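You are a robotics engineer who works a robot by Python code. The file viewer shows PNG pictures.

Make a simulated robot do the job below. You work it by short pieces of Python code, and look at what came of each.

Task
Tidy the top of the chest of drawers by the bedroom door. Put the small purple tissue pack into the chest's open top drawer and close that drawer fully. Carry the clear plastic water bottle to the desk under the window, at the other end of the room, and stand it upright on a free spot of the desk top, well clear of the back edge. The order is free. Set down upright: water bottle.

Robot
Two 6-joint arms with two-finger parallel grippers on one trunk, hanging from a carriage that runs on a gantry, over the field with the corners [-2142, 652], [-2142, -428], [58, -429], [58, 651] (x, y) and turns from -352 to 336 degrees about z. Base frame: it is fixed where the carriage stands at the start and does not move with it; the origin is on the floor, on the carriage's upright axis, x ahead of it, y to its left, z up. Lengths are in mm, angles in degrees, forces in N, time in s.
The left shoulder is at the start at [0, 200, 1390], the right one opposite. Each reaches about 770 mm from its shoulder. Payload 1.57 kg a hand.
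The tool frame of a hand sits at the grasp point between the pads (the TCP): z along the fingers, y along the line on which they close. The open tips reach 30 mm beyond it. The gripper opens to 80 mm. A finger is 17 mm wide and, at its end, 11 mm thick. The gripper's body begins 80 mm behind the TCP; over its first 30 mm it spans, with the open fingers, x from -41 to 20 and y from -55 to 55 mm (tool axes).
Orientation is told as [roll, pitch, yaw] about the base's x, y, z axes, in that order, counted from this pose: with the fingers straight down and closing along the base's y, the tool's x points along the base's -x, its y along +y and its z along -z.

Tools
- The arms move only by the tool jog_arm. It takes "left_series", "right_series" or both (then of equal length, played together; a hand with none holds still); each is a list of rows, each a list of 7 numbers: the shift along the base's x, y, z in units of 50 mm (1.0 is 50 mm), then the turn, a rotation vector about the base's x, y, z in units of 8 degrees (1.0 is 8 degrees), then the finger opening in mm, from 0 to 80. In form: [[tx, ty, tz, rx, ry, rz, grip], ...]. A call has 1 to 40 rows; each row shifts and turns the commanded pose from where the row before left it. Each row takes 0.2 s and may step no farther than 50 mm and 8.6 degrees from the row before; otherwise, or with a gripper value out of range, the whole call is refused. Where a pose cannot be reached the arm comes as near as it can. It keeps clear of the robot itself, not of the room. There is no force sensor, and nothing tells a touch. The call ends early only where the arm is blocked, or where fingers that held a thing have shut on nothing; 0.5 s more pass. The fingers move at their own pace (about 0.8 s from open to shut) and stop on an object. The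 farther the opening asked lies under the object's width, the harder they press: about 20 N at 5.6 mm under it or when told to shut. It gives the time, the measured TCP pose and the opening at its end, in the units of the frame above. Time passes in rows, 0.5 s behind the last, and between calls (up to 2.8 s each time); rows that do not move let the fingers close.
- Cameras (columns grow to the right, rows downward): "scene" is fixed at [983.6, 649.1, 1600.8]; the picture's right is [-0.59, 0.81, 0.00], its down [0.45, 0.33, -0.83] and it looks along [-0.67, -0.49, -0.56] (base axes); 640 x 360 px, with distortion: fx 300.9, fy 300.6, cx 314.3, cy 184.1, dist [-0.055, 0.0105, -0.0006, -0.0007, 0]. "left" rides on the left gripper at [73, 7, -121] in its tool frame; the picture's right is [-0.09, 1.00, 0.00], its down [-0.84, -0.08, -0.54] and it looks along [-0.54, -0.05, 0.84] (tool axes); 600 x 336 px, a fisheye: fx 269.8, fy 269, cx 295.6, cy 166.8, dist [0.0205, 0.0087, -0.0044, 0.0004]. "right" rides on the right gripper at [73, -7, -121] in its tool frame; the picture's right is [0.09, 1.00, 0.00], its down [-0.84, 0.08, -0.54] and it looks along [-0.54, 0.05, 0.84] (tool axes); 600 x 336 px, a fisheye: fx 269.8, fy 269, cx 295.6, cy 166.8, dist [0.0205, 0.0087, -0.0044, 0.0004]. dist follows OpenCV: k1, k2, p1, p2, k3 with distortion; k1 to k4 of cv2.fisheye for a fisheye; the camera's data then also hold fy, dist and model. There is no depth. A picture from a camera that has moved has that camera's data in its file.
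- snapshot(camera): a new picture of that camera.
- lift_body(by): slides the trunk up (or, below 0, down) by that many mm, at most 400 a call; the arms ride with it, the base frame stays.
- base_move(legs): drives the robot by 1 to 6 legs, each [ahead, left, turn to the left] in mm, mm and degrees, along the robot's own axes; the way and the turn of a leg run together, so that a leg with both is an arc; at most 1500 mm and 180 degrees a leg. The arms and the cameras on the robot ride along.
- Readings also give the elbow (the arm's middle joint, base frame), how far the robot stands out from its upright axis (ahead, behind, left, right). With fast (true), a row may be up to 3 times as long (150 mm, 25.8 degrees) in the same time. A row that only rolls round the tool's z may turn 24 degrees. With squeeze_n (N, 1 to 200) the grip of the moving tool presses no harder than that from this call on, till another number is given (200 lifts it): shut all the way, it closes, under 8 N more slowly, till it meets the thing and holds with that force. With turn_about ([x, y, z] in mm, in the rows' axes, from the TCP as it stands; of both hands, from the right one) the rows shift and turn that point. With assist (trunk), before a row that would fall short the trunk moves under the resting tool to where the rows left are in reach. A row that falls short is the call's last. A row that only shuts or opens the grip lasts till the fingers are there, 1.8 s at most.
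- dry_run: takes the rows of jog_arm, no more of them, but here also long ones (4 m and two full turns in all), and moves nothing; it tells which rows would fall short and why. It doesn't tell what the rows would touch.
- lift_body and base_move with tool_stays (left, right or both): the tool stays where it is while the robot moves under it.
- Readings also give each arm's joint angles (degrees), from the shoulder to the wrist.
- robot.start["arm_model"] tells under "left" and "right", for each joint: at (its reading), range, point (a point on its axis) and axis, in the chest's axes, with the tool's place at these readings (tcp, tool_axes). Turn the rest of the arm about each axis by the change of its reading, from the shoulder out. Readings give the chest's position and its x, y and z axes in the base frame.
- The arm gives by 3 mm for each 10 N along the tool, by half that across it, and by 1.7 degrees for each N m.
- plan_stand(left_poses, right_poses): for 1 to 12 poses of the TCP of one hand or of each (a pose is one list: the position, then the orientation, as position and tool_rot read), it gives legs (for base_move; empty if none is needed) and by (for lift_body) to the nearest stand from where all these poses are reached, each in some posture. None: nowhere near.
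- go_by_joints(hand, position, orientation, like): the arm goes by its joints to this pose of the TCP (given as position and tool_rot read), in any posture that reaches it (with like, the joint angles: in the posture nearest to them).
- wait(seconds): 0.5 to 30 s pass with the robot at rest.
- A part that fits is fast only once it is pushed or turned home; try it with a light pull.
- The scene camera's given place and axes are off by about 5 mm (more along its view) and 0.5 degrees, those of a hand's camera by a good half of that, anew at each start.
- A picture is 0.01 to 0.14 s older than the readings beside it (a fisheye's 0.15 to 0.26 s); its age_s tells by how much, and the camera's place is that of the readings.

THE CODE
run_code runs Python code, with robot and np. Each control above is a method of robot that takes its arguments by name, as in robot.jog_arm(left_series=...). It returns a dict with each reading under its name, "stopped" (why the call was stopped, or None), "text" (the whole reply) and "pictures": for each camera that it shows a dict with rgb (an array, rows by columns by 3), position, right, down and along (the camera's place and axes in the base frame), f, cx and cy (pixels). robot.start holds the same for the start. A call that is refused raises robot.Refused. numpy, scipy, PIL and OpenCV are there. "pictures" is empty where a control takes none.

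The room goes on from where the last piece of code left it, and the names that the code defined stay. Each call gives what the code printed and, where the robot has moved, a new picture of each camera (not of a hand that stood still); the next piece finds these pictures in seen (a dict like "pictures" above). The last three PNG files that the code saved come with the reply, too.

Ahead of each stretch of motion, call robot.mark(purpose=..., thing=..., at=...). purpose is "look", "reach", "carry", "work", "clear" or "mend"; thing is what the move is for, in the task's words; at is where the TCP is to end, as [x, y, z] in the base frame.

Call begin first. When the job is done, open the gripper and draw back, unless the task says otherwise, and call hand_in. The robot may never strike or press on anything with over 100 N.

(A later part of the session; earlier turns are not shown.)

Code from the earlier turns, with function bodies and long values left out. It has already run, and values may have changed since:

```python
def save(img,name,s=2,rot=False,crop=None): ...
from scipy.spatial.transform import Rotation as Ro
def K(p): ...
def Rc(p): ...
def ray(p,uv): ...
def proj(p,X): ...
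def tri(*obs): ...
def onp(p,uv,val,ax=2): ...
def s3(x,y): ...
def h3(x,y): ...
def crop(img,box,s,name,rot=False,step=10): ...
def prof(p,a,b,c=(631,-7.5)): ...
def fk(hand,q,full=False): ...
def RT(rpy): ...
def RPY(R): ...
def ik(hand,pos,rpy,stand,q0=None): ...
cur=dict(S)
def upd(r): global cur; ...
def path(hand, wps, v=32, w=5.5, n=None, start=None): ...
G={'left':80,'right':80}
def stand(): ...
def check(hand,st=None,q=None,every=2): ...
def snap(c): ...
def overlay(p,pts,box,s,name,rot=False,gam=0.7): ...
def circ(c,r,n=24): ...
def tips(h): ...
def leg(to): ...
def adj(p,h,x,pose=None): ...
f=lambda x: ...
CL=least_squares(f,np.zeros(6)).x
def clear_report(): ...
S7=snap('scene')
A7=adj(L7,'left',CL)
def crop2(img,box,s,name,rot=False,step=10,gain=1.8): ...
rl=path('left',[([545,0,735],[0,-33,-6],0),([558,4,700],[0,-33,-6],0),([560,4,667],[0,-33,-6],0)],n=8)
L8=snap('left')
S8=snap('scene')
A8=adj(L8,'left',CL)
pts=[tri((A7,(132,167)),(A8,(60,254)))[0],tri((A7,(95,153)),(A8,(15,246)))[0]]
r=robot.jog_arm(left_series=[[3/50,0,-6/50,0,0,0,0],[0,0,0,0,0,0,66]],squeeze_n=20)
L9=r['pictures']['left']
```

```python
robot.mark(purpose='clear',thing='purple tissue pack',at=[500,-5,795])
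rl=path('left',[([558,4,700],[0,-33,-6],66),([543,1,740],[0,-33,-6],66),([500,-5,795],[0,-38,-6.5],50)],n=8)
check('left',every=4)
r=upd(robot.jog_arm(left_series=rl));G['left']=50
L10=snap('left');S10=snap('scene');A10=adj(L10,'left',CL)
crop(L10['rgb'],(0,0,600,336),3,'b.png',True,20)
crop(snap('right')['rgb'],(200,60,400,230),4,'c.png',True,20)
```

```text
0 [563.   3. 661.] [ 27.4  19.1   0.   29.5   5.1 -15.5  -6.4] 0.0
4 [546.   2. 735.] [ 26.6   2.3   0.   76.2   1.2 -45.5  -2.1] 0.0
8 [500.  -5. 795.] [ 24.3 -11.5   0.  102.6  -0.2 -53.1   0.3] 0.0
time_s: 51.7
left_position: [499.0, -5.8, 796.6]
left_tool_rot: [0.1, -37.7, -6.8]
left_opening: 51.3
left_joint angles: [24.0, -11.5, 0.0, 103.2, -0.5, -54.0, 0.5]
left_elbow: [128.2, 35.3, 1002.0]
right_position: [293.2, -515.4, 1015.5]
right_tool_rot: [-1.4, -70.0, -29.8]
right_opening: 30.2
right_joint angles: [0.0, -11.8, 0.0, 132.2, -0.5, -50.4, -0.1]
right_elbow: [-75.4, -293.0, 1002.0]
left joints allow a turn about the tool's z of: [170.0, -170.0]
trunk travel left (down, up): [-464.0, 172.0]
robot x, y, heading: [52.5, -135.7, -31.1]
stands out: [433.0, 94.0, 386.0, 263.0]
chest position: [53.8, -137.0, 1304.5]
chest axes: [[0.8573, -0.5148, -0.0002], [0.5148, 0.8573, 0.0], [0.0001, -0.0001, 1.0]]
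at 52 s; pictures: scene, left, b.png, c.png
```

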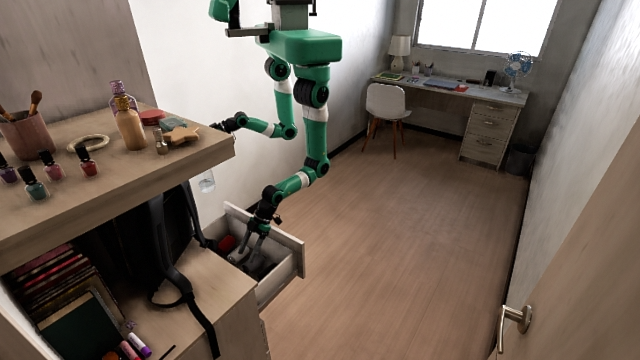

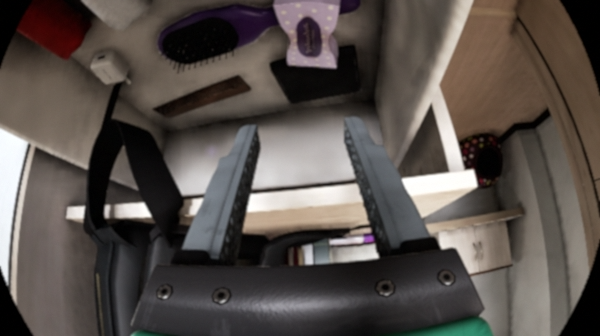

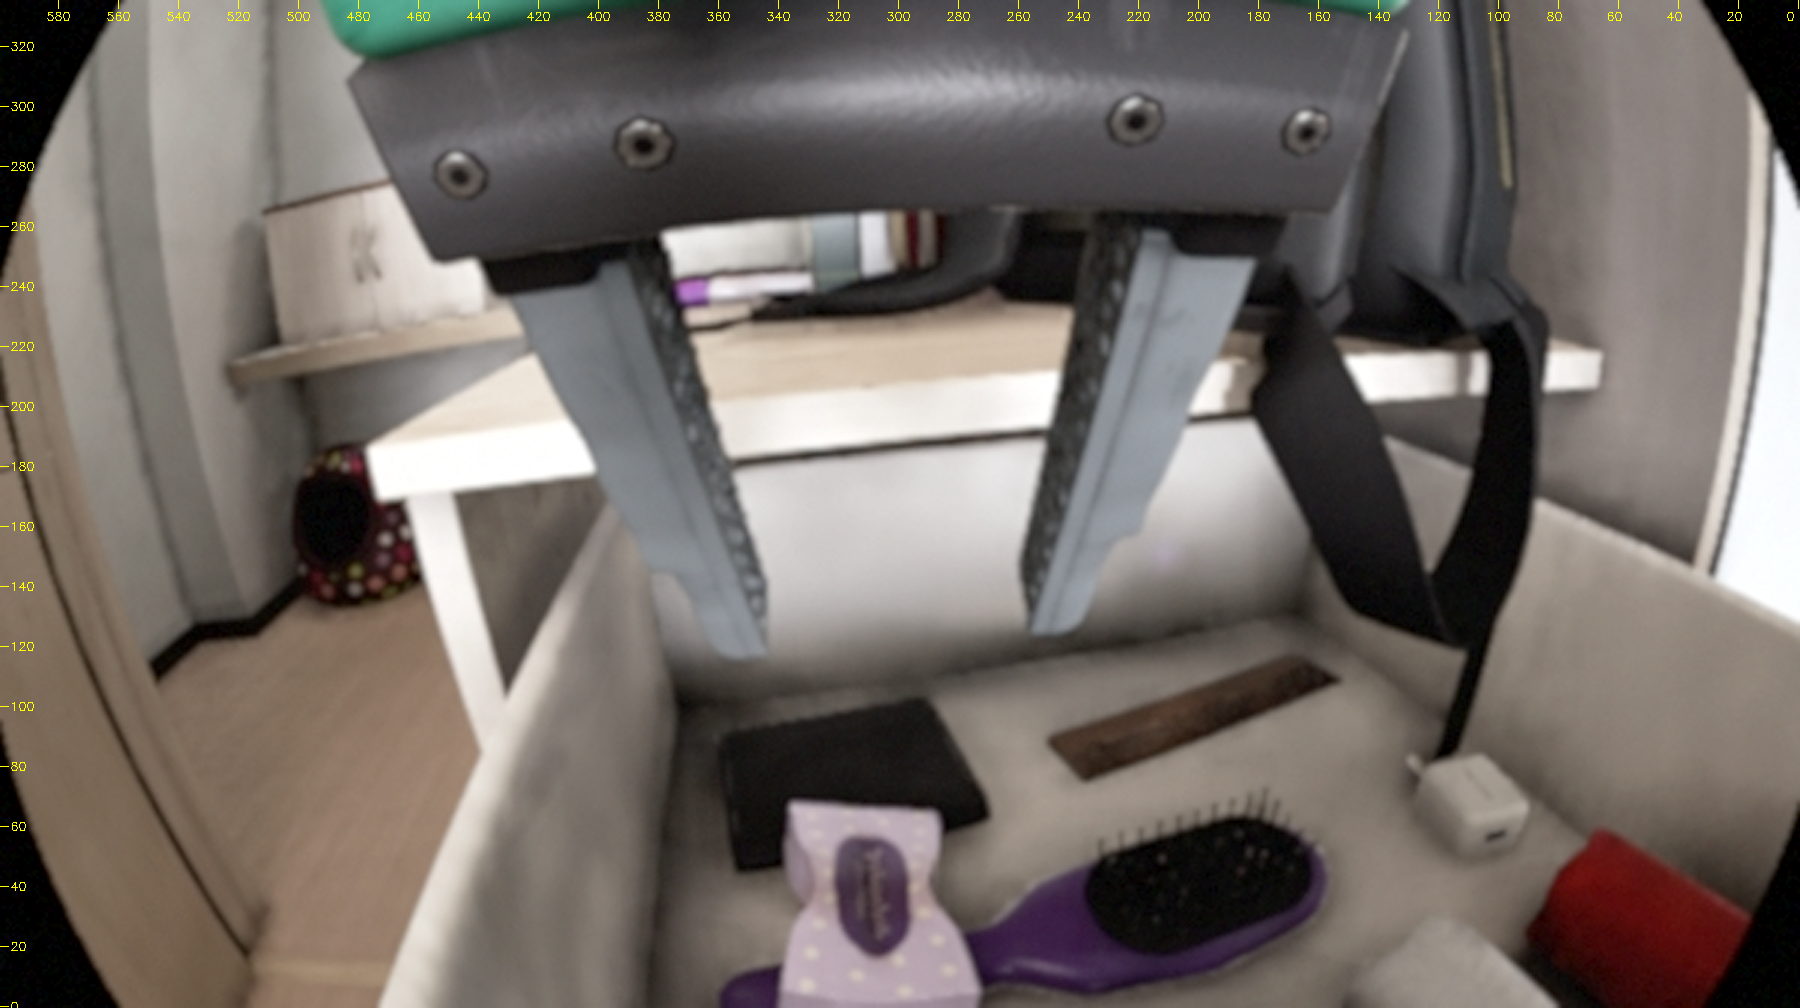

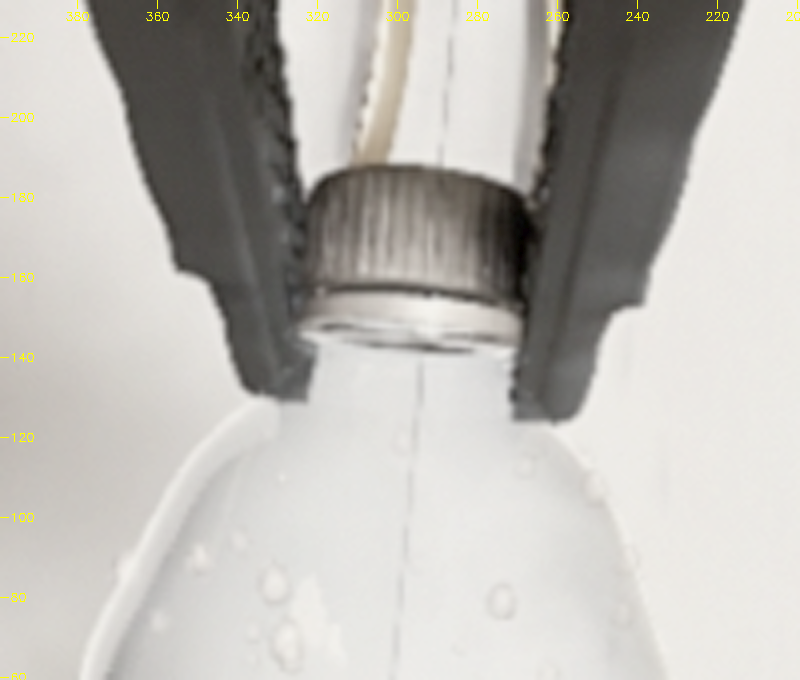

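```python
sh=np.array(cur['chest position'])+199.6*np.array(cur['chest axes'][1]);print(sh)
def rad(p,pitch,g): return (p,[0,pitch,float(np.degrees(np.arctan2(p[1]-sh[1],p[0]-sh[0])))],g)
def radial(hand,rows):
    Q,RR=path.last;Rs=[RR[0].as_matrix()]
    for q,R in zip(Q[1:],RR[1:].as_matrix()): Rs.append(RT(rad(q,RPY(R)[1],0)[1]))
    RR=Ro.from_matrix(Rs);path.last=(Q,RR);rows=np.array(rows)
    rows[:,3:6]=np.degrees((RR[1:]*RR[:-1].inv()).as_rotvec())/8
    return rows.tolist()
print('front',[onp(S10,uv,783) for uv in[(304,242),(301.5,244),(225.5,200),(223,202)]])
rl=radial('left',path('left',[rad([440,-15,830],-47,35),rad([350,-32,838],-42,20),rad([295,-45,825],-35,14),rad([290,-45,780],-33,14)],n=12))
check('left',every=1);print(robot.dry_run(left_series=rl)['text'])
Q,RR=path.last
for q,R in zip(Q,RR.as_matrix()): print((q+np.array([[8.5,0,30],[-8.5,0,30],[82,7,-118]])@R.T)[:,[0,2]].round().ravel())
```

```text
[ 156.55408   34.11708 1304.5    ]
front [array([337.5, 131.5, 783. ]), array([351.5, 130.3, 783. ]), array([ 336.5, -320.3,  783. ]), array([ 353.2, -317.6,  783. ])]
0 [499.  -6. 797.] [ 24.2 -11.5   0.  103.2  -0.2 -54.    0.2] 0.0
1 [491.  -7. 803.] [ 23.8 -13.7   0.  105.8  -0.2 -53.2   0.3] 0.0
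2 [476.  -9. 814.] [ 23.1 -18.1   0.  110.5  -0.3 -50.9   0.4] 0.0
3 [451. -13. 827.] [ 21.6 -24.7   0.  115.5  -0.4 -45.5   0.5] 0.0
4 [425. -18. 832.] [ 19.7 -30.    0.  119.   -0.5 -42.9   0.7] 0.0
5 [396. -23. 836.] [ 17.2 -34.6   0.  122.9  -0.5 -43.7   0.8] 0.0
6 [368. -28. 838.] [ 14.  -39.1   0.  125.9  -0.6 -43.7   0.9] 0.0
7 [343. -34. 838.] [ 10.4 -42.6   0.  128.1  -0.7 -44.2   1.1] 0.0
8 [318. -40. 835.] [  5.5 -45.4   0.  129.5  -0.8 -45.4   1.2] 0.0
9 [298. -45. 828.] [  1.2 -46.8   0.  129.6  -0.7 -46.8   1.2] 0.0
10 [292. -45. 814.] [  0.  -46.1   0.  126.9  -0.6 -46.6   1.1] 0.0
11 [290. -45. 792.] [ -0.3 -44.6   0.  121.6  -0.6 -43.6   1.1] 0.0
12 [290. -45. 780.] [ -0.3 -43.5   0.  118.5  -0.6 -42.    1.1] 0.0
every row is in reach
[511. 768. 524. 778. 364. 840.]
[504. 774. 517. 785. 355. 843.]
[489. 786. 502. 797. 338. 848.]
[466. 800. 478. 812. 312. 852.]
[440. 805. 452. 818. 287. 855.]
[411. 808. 423. 820. 260. 862.]
[382. 810. 394. 821. 235. 868.]
[356. 810. 368. 821. 214. 872.]
[329. 806. 341. 817. 195. 876.]
[308. 799. 320. 809. 183. 875.]
[301. 784. 313. 794. 180. 865.]
[298. 762. 311. 772. 179. 846.]
[298. 750. 310. 759. 179. 834.]
at 52 s; pictures: scene
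```

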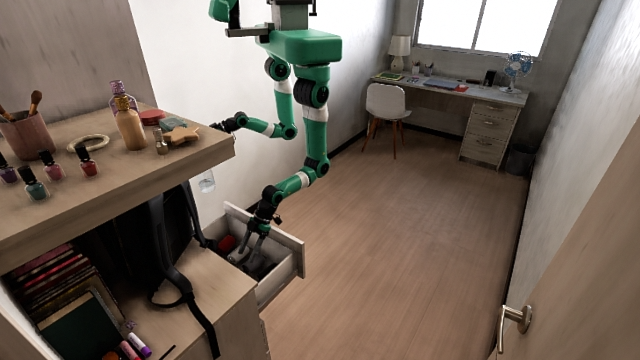

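```python
robot.mark(purpose='reach',thing='top drawer',at=[290,-45,780])
r=upd(robot.jog_arm(left_series=rl));G['left']=14
L11=snap('left');S11=snap('scene');A11=adj(L11,'left',CL)
crop(L11['rgb'],(0,0,600,336),3,'b.png',True,20)
```

```text
time_s: 54.6
left_position: [290.5, -44.4, 781.5]
left_tool_rot: [0.2, -33.3, -30.5]
left_opening: 13.9
left_joint angles: [0.3, -43.9, 0.0, 118.6, -0.5, -41.4, 0.5]
left_elbow: [-4.0, 128.9, 1063.6]
right_position: [293.3, -515.3, 1015.5]
right_tool_rot: [-1.3, -69.9, -30.0]
right_opening: 30.2
right_joint angles: [0.0, -11.8, 0.0, 132.3, -0.4, -50.4, -0.1]
right_elbow: [-75.4, -293.0, 1002.0]
left joints allow a turn about the tool's z of: [170.0, -180.0]
trunk travel left (down, up): [-464.0, 172.0]
robot x, y, heading: [52.5, -135.7, -31.1]
stands out: [433.0, 245.0, 263.0, 263.0]
chest position: [53.9, -136.9, 1304.5]
chest axes: [[0.8573, -0.5148, -0.0001], [0.5148, 0.8573, 0.0001], [0.0, -0.0001, 1.0]]
at 55 s; pictures: scene, left, b.png
```

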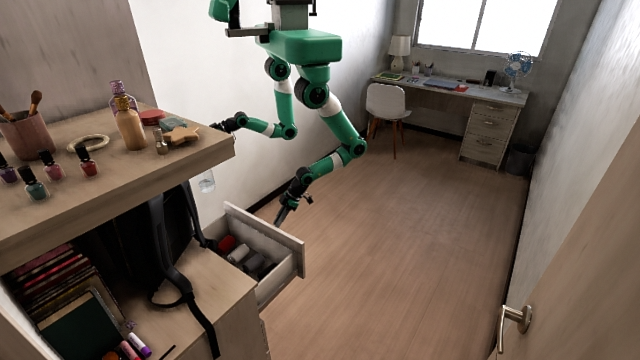

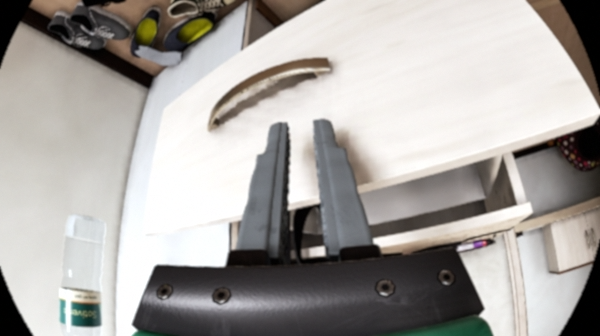

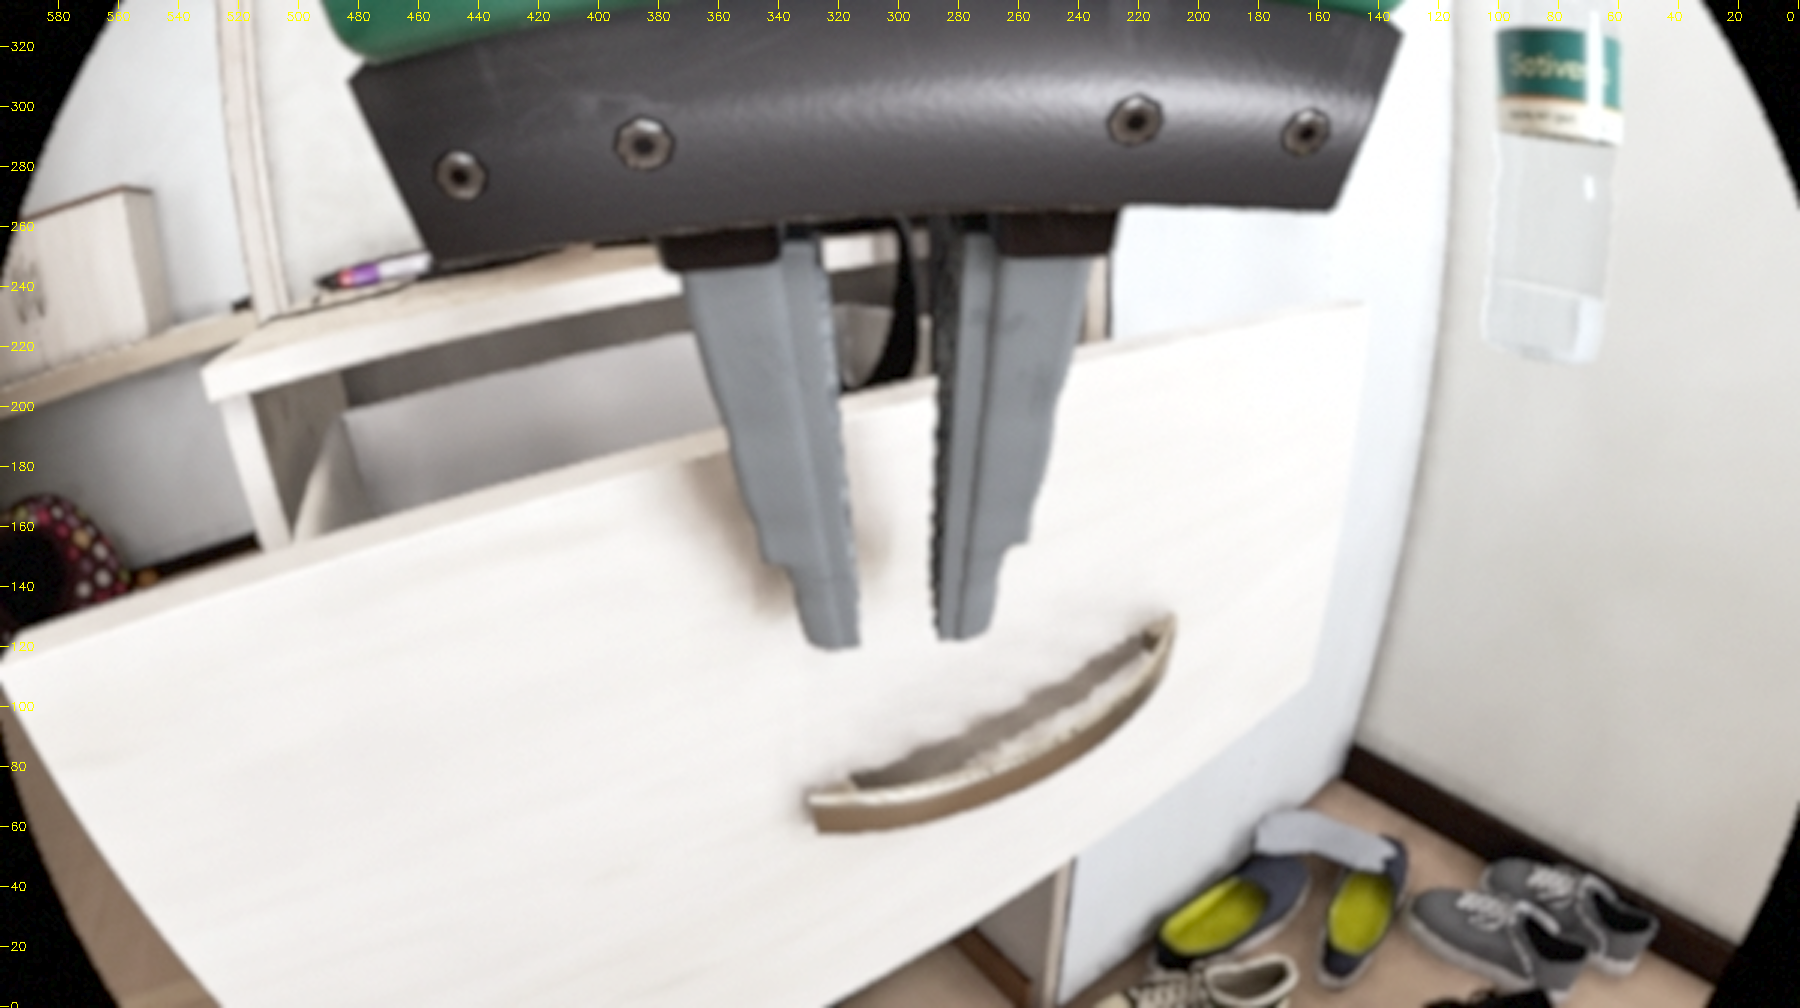

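```python
print('handle',onp(A11,(329,68),337,0),onp(A11,(208,130),337,0),'front top',onp(A11,(500,143),337,0),tri((A11,(145,234)),(S11,(225.5,200))))
rl=radial('left',path('left',[rad([330,-45,778],-35,14),rad([470,-45,775],-43,14)],n=14))
check('left',every=3)
robot.mark(purpose='work',thing='top drawer',at=[560,-45,775])
r=upd(robot.jog_arm(left_series=rl))
L12=snap('left');S12=snap('scene');A12=adj(L12,'left',CL)
crop(L12['rgb'],(0,0,600,336),3,'b.png',True,20);crop2(S12['rgb'],(180,205,300,325),8,'c.png',gain=1.3)
```

```text
handle [337.  -41.6 677.9] [ 337.  -194.1  676.7] front top [337.   55.1 781.9] (array([ 336.2, -321.1,  781.3]), [0.9, 0.9])
0 [290. -44. 782.] [ -1.  -43.8   0.  118.8  -1.6 -41.7   2.5] 0.0
3 [320. -45. 779.] [  4.7 -39.3   0.  116.4  -0.5 -42.5   0.8] 0.0
6 [365. -45. 777.] [  9.9 -32.8   0.  112.4  -0.4 -42.5   0.6] 0.0
9 [410. -45. 776.] [ 13.4 -26.2   0.  107.4  -0.3 -41.6   0.5] 0.0
12 [455. -45. 775.] [ 16.  -19.4   0.  101.4  -0.3 -39.8   0.4] 0.0
14 [470. -45. 775.] [ 16.7 -17.1   0.   99.2  -0.3 -39.    0.4] 0.0
time_s: 58.0
left_position: [468.2, -45.1, 770.5]
left_tool_rot: [-0.2, -42.6, -14.0]
left_opening: 12.9
left_joint angles: [16.9, -17.0, 0.0, 98.4, 0.5, -38.7, -0.4]
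left_elbow: [101.4, 46.8, 1003.0]
right_position: [292.4, -517.0, 1014.2]
right_tool_rot: [-1.5, -70.0, -29.8]
right_opening: 30.2
right_joint angles: [0.0, -11.8, 0.0, 132.3, -0.5, -50.5, -0.1]
right_elbow: [-75.4, -293.0, 1002.0]
left joints allow a turn about the tool's z of: [170.0, -170.0]
trunk travel left (down, up): [-464.0, 172.0]
robot x, y, heading: [52.5, -135.8, -31.1]
stands out: [432.0, 115.0, 320.0, 263.0]
chest position: [53.3, -137.3, 1304.5]
chest axes: [[0.8573, -0.5148, -0.0005], [0.5148, 0.8573, -0.0007], [0.0007, 0.0003, 1.0]]
at 58 s; pictures: scene, left, b.png, c.png
```

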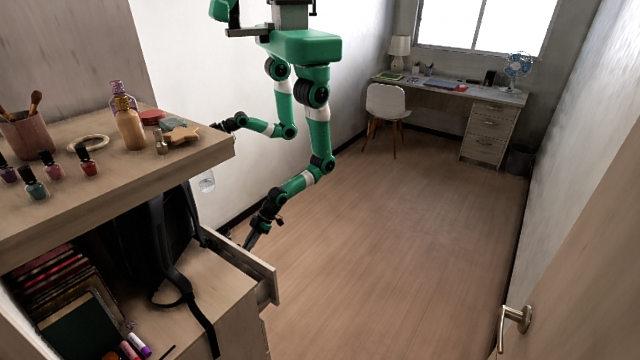

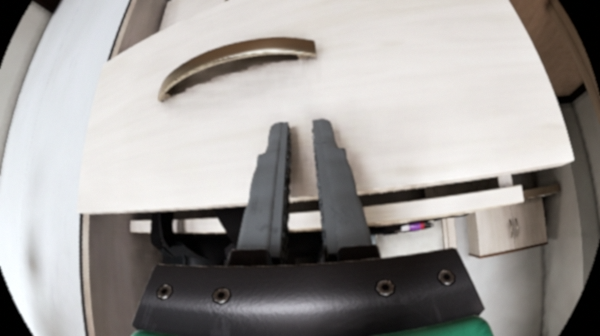

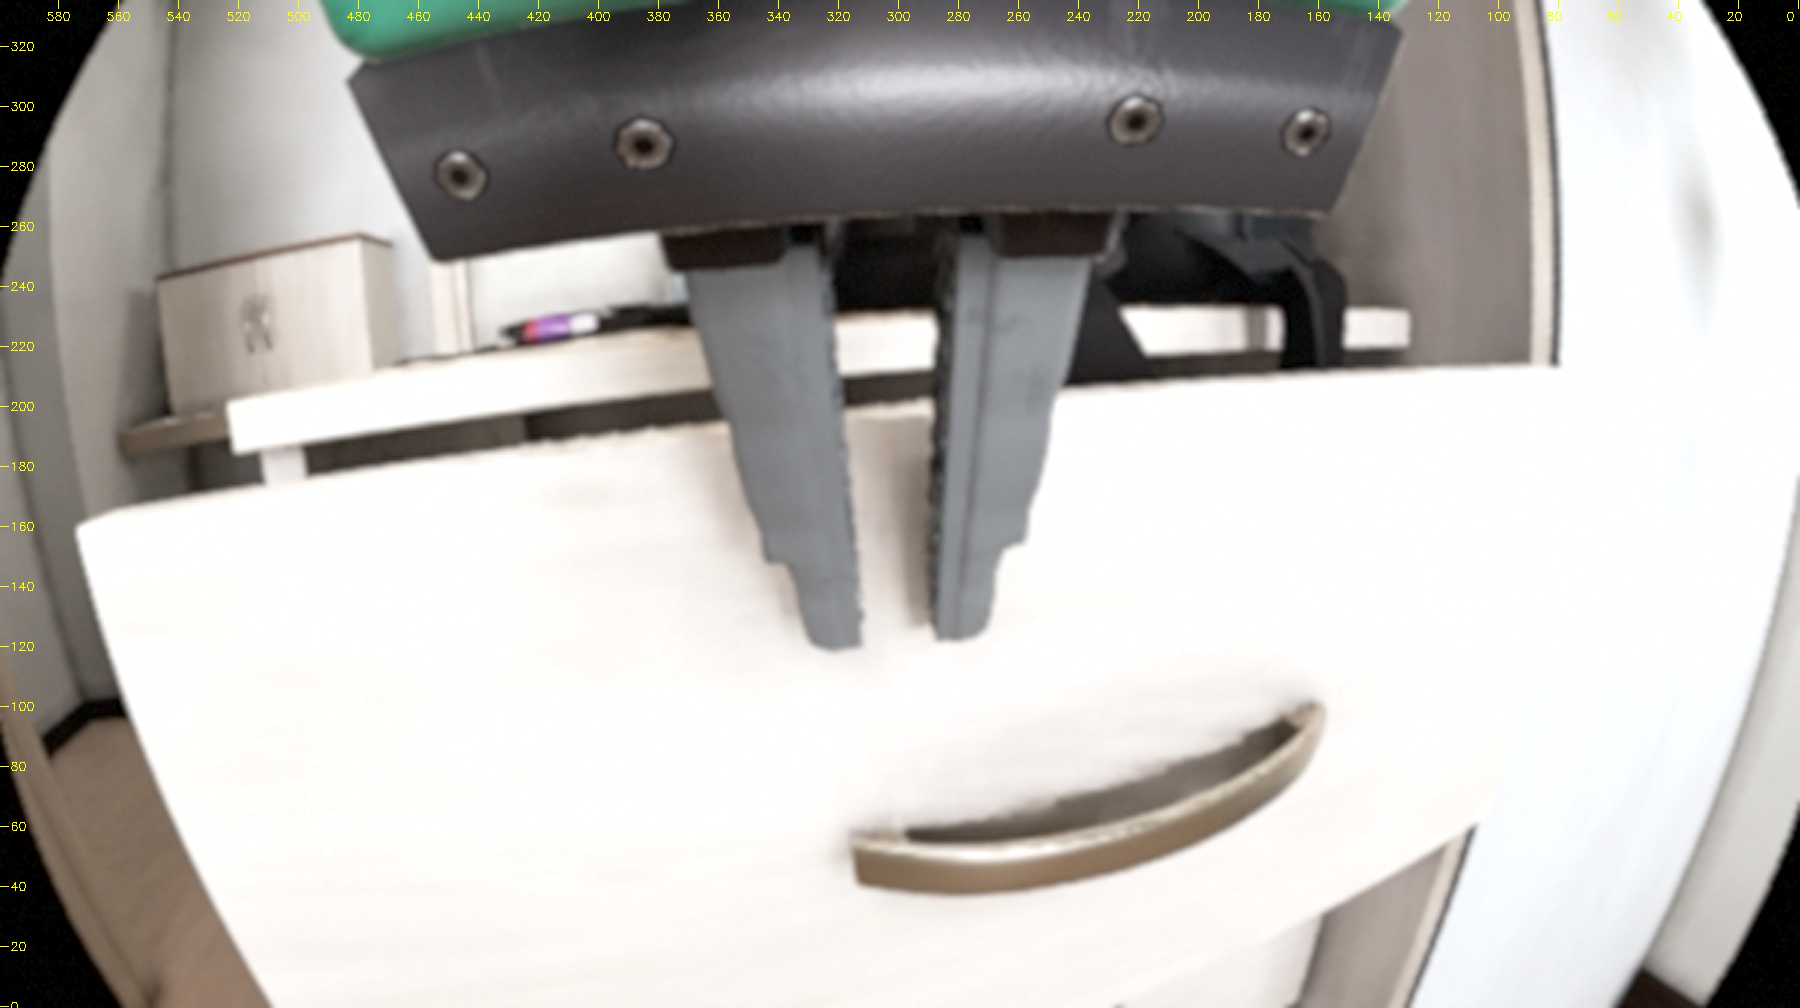

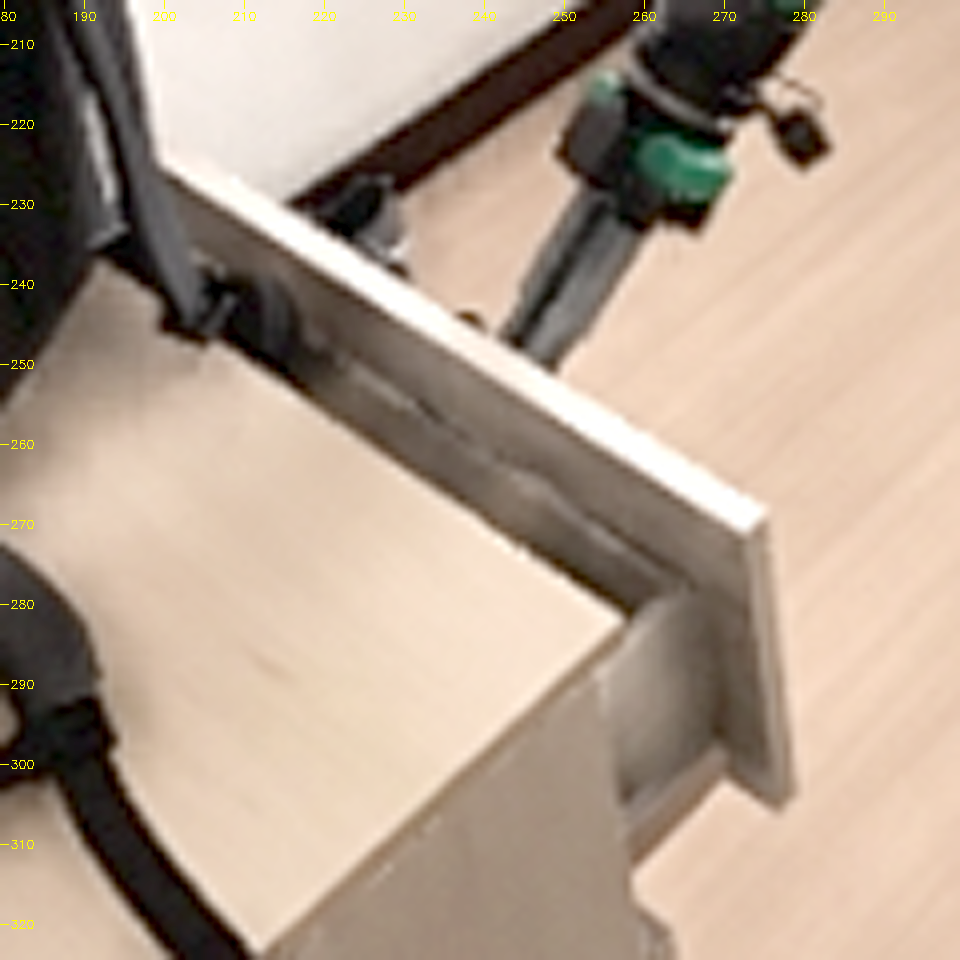

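```python
print('front now',onp(S12,(275.5,268.5),782),onp(S12,(273,271),782))
r=upd(robot.jog_arm(left_series=[[d/50,0,0,0,0,d*0.04/8,14] for d in (5,8,8,4)]))
L13=snap('left');S13=snap('scene');A13=adj(L13,'left',CL)
crop2(L13['rgb'],(80,120,320,300),5,'b.png',True,20,1.3)
both=np.hstack([x['rgb'][200:270,170:240] for x in(S11,S12,S13)])
save((255*np.clip(both/255.*1.8,0,1)**.6).astype(np.uint8),'c.png',8)
```

```text
front now [497.1 129.8 782. ] [510.4 130.3 782. ]
time_s: 59.5
left_position: [493.5, -46.4, 772.9]
left_tool_rot: [-0.3, -42.4, -13.4]
left_opening: 13.0
left_joint angles: [18.3, -12.5, 0.0, 95.2, 1.2, -40.2, -1.5]
left_elbow: [122.4, 40.2, 1004.3]
right_position: [292.5, -517.0, 1014.1]
right_tool_rot: [-1.5, -69.9, -29.8]
right_opening: 30.2
right_joint angles: [0.0, -11.8, 0.0, 132.3, -0.5, -50.4, -0.1]
right_elbow: [-75.4, -293.0, 1002.0]
left joints allow a turn about the tool's z of: [170.0, -170.0]
trunk travel left (down, up): [-464.0, 172.0]
robot x, y, heading: [52.5, -135.7, -31.1]
stands out: [432.0, 94.0, 333.0, 263.0]
chest position: [53.3, -137.3, 1304.5]
chest axes: [[0.8573, -0.5148, -0.0004], [0.5148, 0.8573, -0.0007], [0.0007, 0.0003, 1.0]]
at 59 s; pictures: scene, left, b.png, c.png
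```

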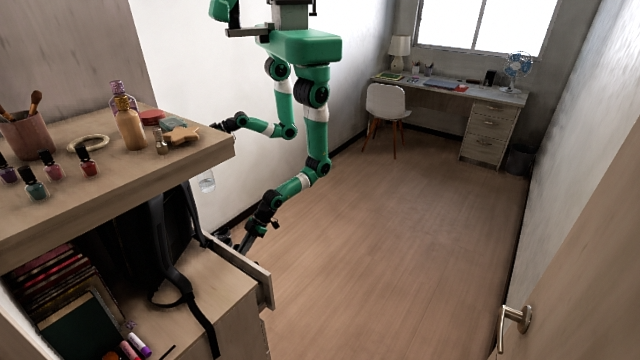

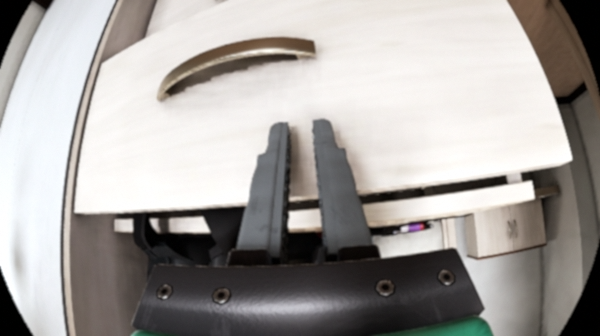

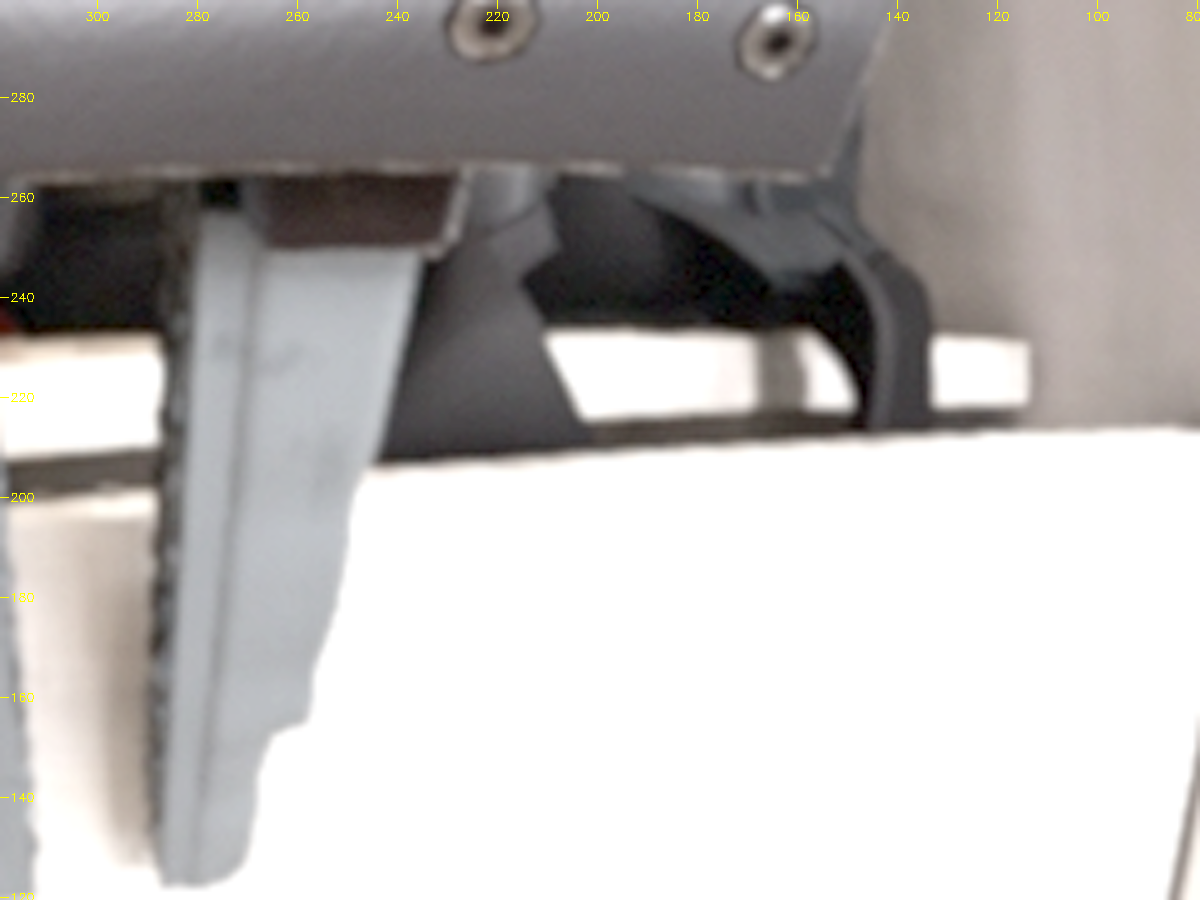

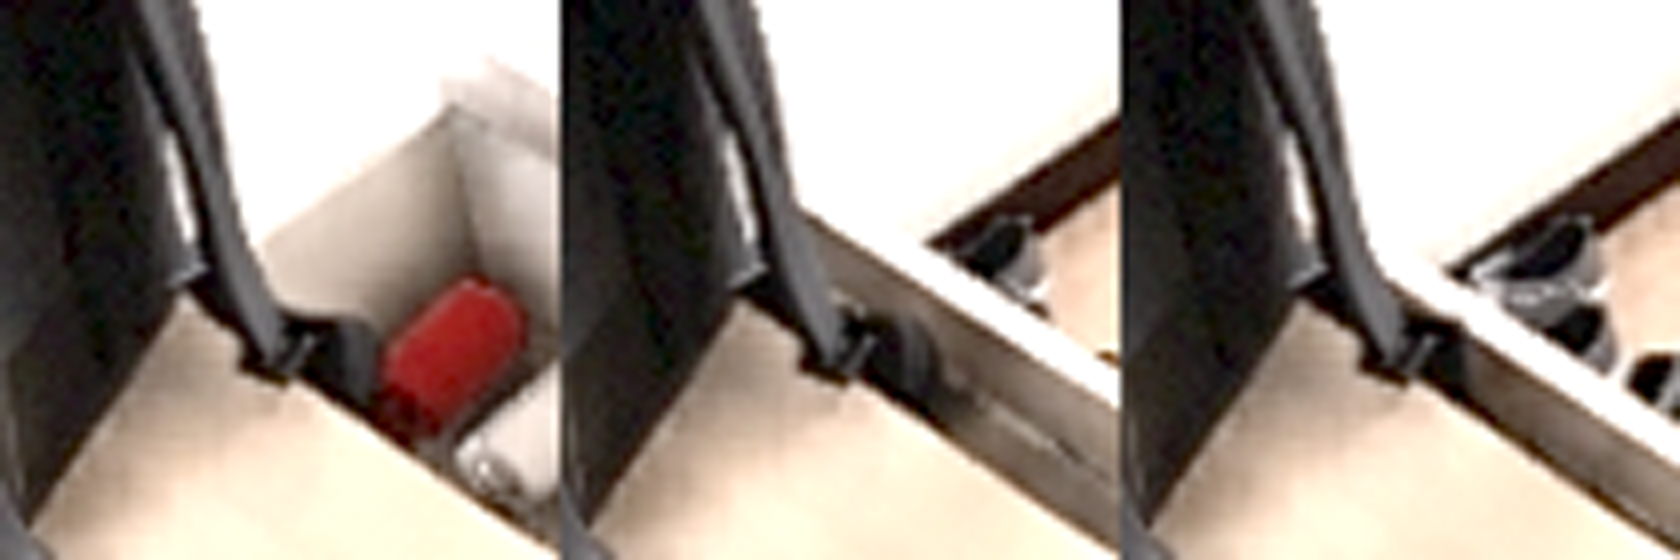

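```python
r=upd(robot.jog_arm(left_series=[[d/50,0,0,0,0,d*0.032/8,14] for d in (5,10,10,10,5)]))
L14=snap('left');S14=snap('scene');A14=adj(L14,'left',CL)
crop(L14['rgb'],(0,0,600,336),3,'b.png',True,20)
both=np.hstack([x['rgb'][200:270,170:240] for x in(S11,S13,S14)])
save((255*np.clip(both/255.*1.8,0,1)**.6).astype(np.uint8),'c.png',8)
crop(S14['rgb'],(225,255,290,345),12,'a.png',False,5)
```

```text
time_s: 60.9
left_position: [533.6, -46.2, 770.6]
left_tool_rot: [-0.1, -42.7, -11.9]
left_opening: 13.0
left_joint angles: [19.2, -5.3, 0.0, 88.2, 0.5, -40.2, -0.6]
left_elbow: [159.3, 32.0, 1000.2]
right_position: [292.5, -517.0, 1014.1]
right_tool_rot: [-1.5, -69.9, -29.9]
right_opening: 30.2
right_joint angles: [0.0, -11.8, 0.0, 132.3, -0.5, -50.4, -0.1]
right_elbow: [-75.4, -293.0, 1002.0]
left joints allow a turn about the tool's z of: [170.0, -170.0]
trunk travel left (down, up): [-464.0, 172.0]
robot x, y, heading: [52.5, -135.7, -31.1]
stands out: [432.0, 94.0, 351.0, 263.0]
chest position: [53.4, -137.3, 1304.5]
chest axes: [[0.8573, -0.5148, -0.0004], [0.5148, 0.8573, -0.0006], [0.0007, 0.0003, 1.0]]
at 61 s; pictures: scene, left, b.png, c.png, a.png
```

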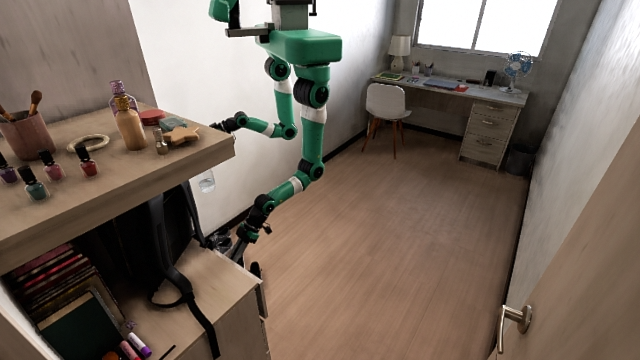

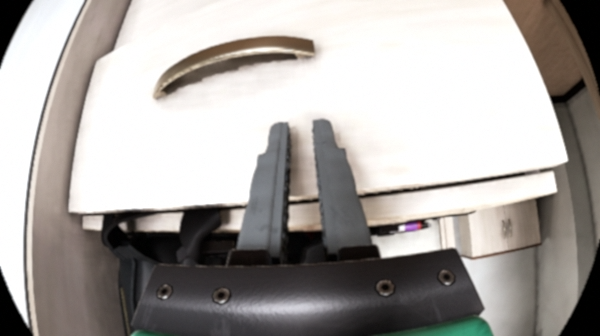

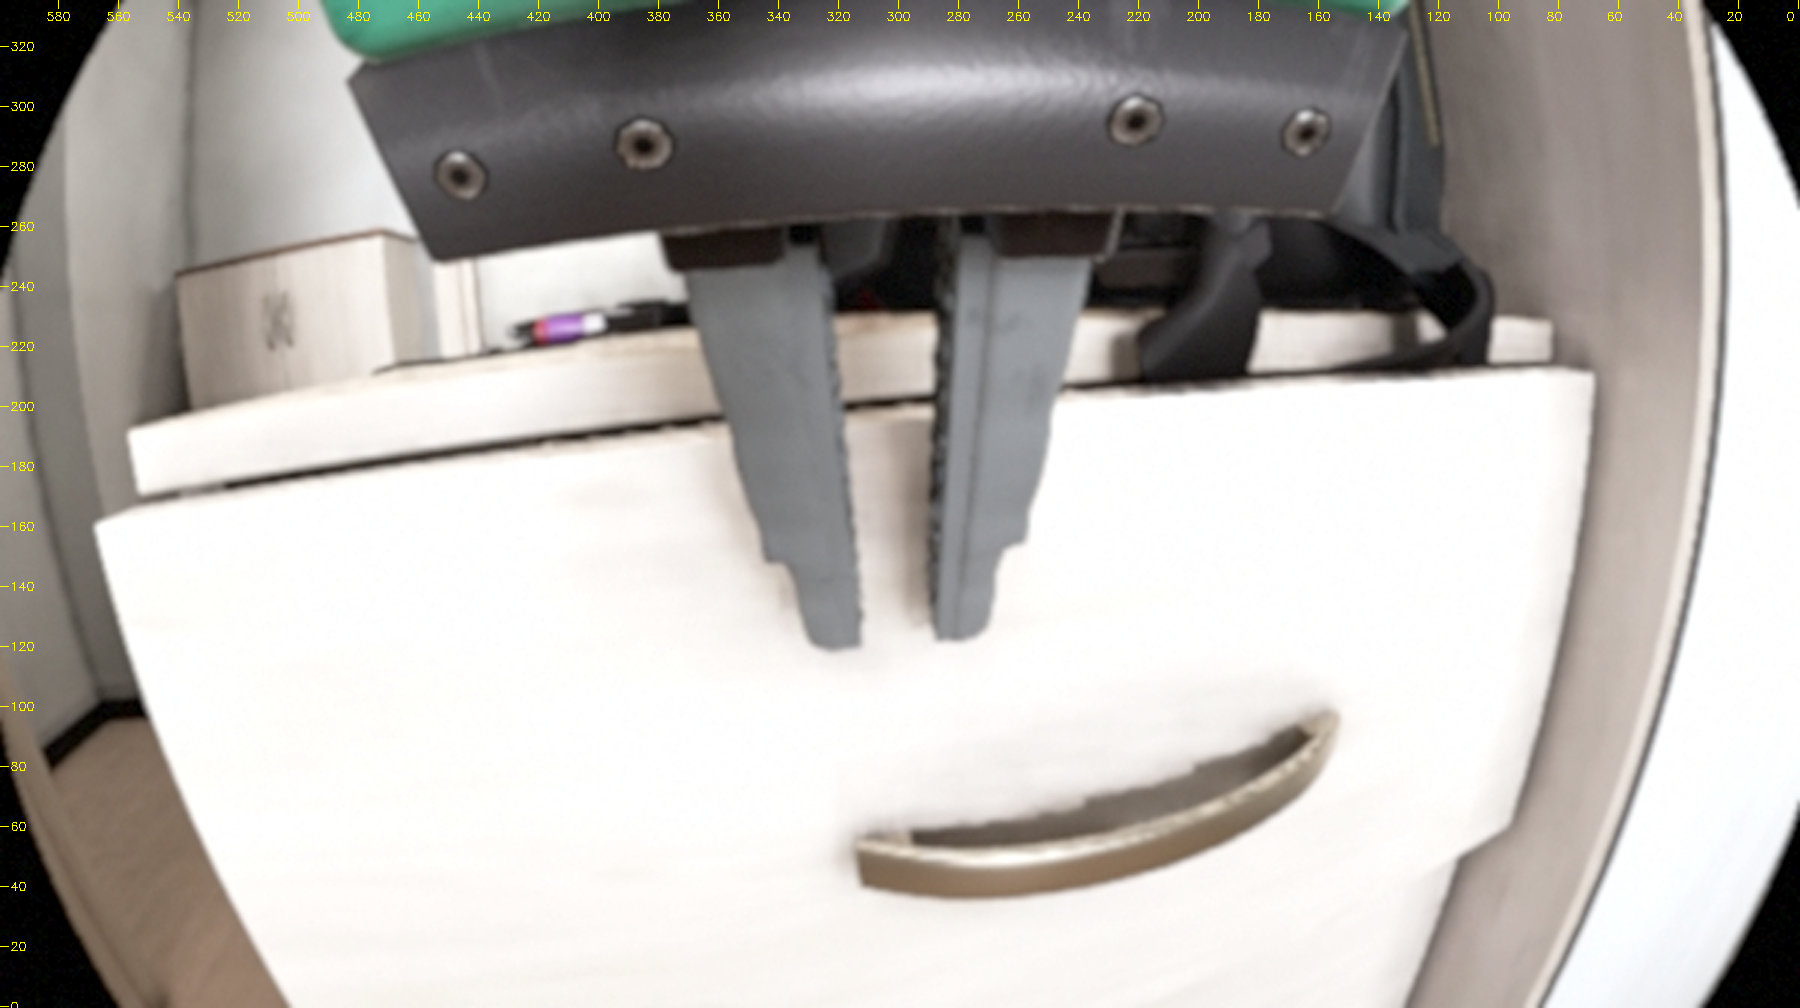

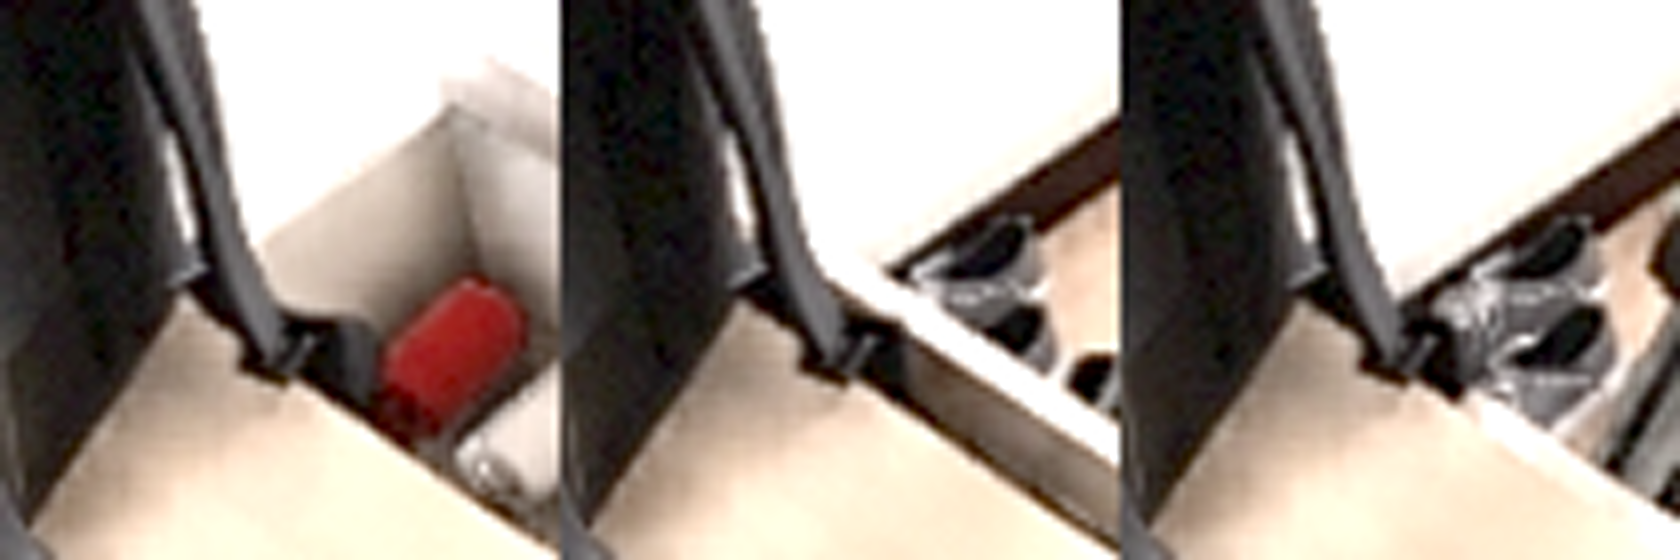

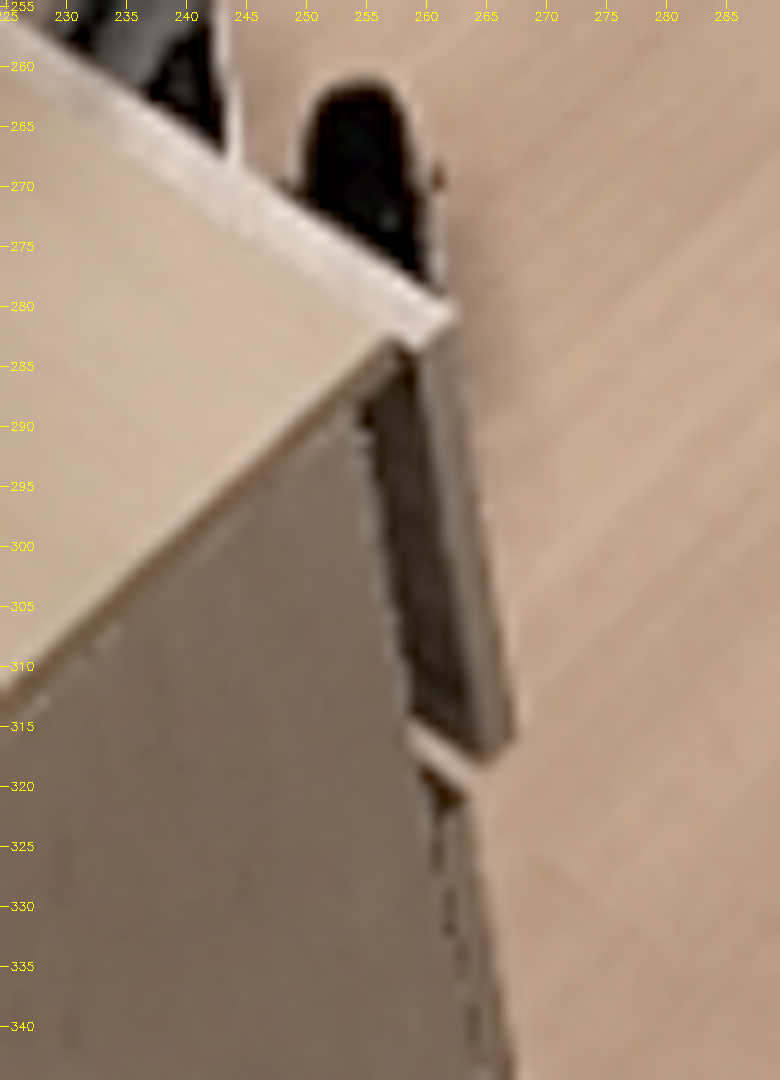

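```python
def load(): print('t',cur['time_s'],'tcp',cur['left_position'],cur['left_tool_rot'],'right',cur['right_position'],'tilt',cur['chest axes'][2],cur['stopped'])
print('front',onp(S14,(262.5,280.5),782),'bottom',onp(S14,(267.5,315.5),130,1),'lower drawer',onp(S14,(263.3,320.5),130,1),onp(S14,(267,342),130,1))
r=robot.jog_arm(left_series=[[d/50,0,0,0,0,d*0.028/8,14] for d in (4,6,6,4)]);cur.update(r);load()
L15=snap('left');S15=snap('scene')
crop(L15['rgb'],(0,0,600,336),3,'b.png',True,20)
crop(S15['rgb'],(180,215,290,345),8,'a.png',False,10)
```

```text
front [560.9 129.3 782. ] bottom [563.6 130.  583.6] lower drawer [586.4 130.  580.6] [587.  130.  429.9]
t 62.5 tcp [552.3, -45.9, 772.3] [-0.4, -42.5, -11.4] right [292.5, -517.2, 1014.1] tilt [0.0007, 0.0005, 1.0] None
at 63 s; pictures: scene, left, b.png, a.png
```

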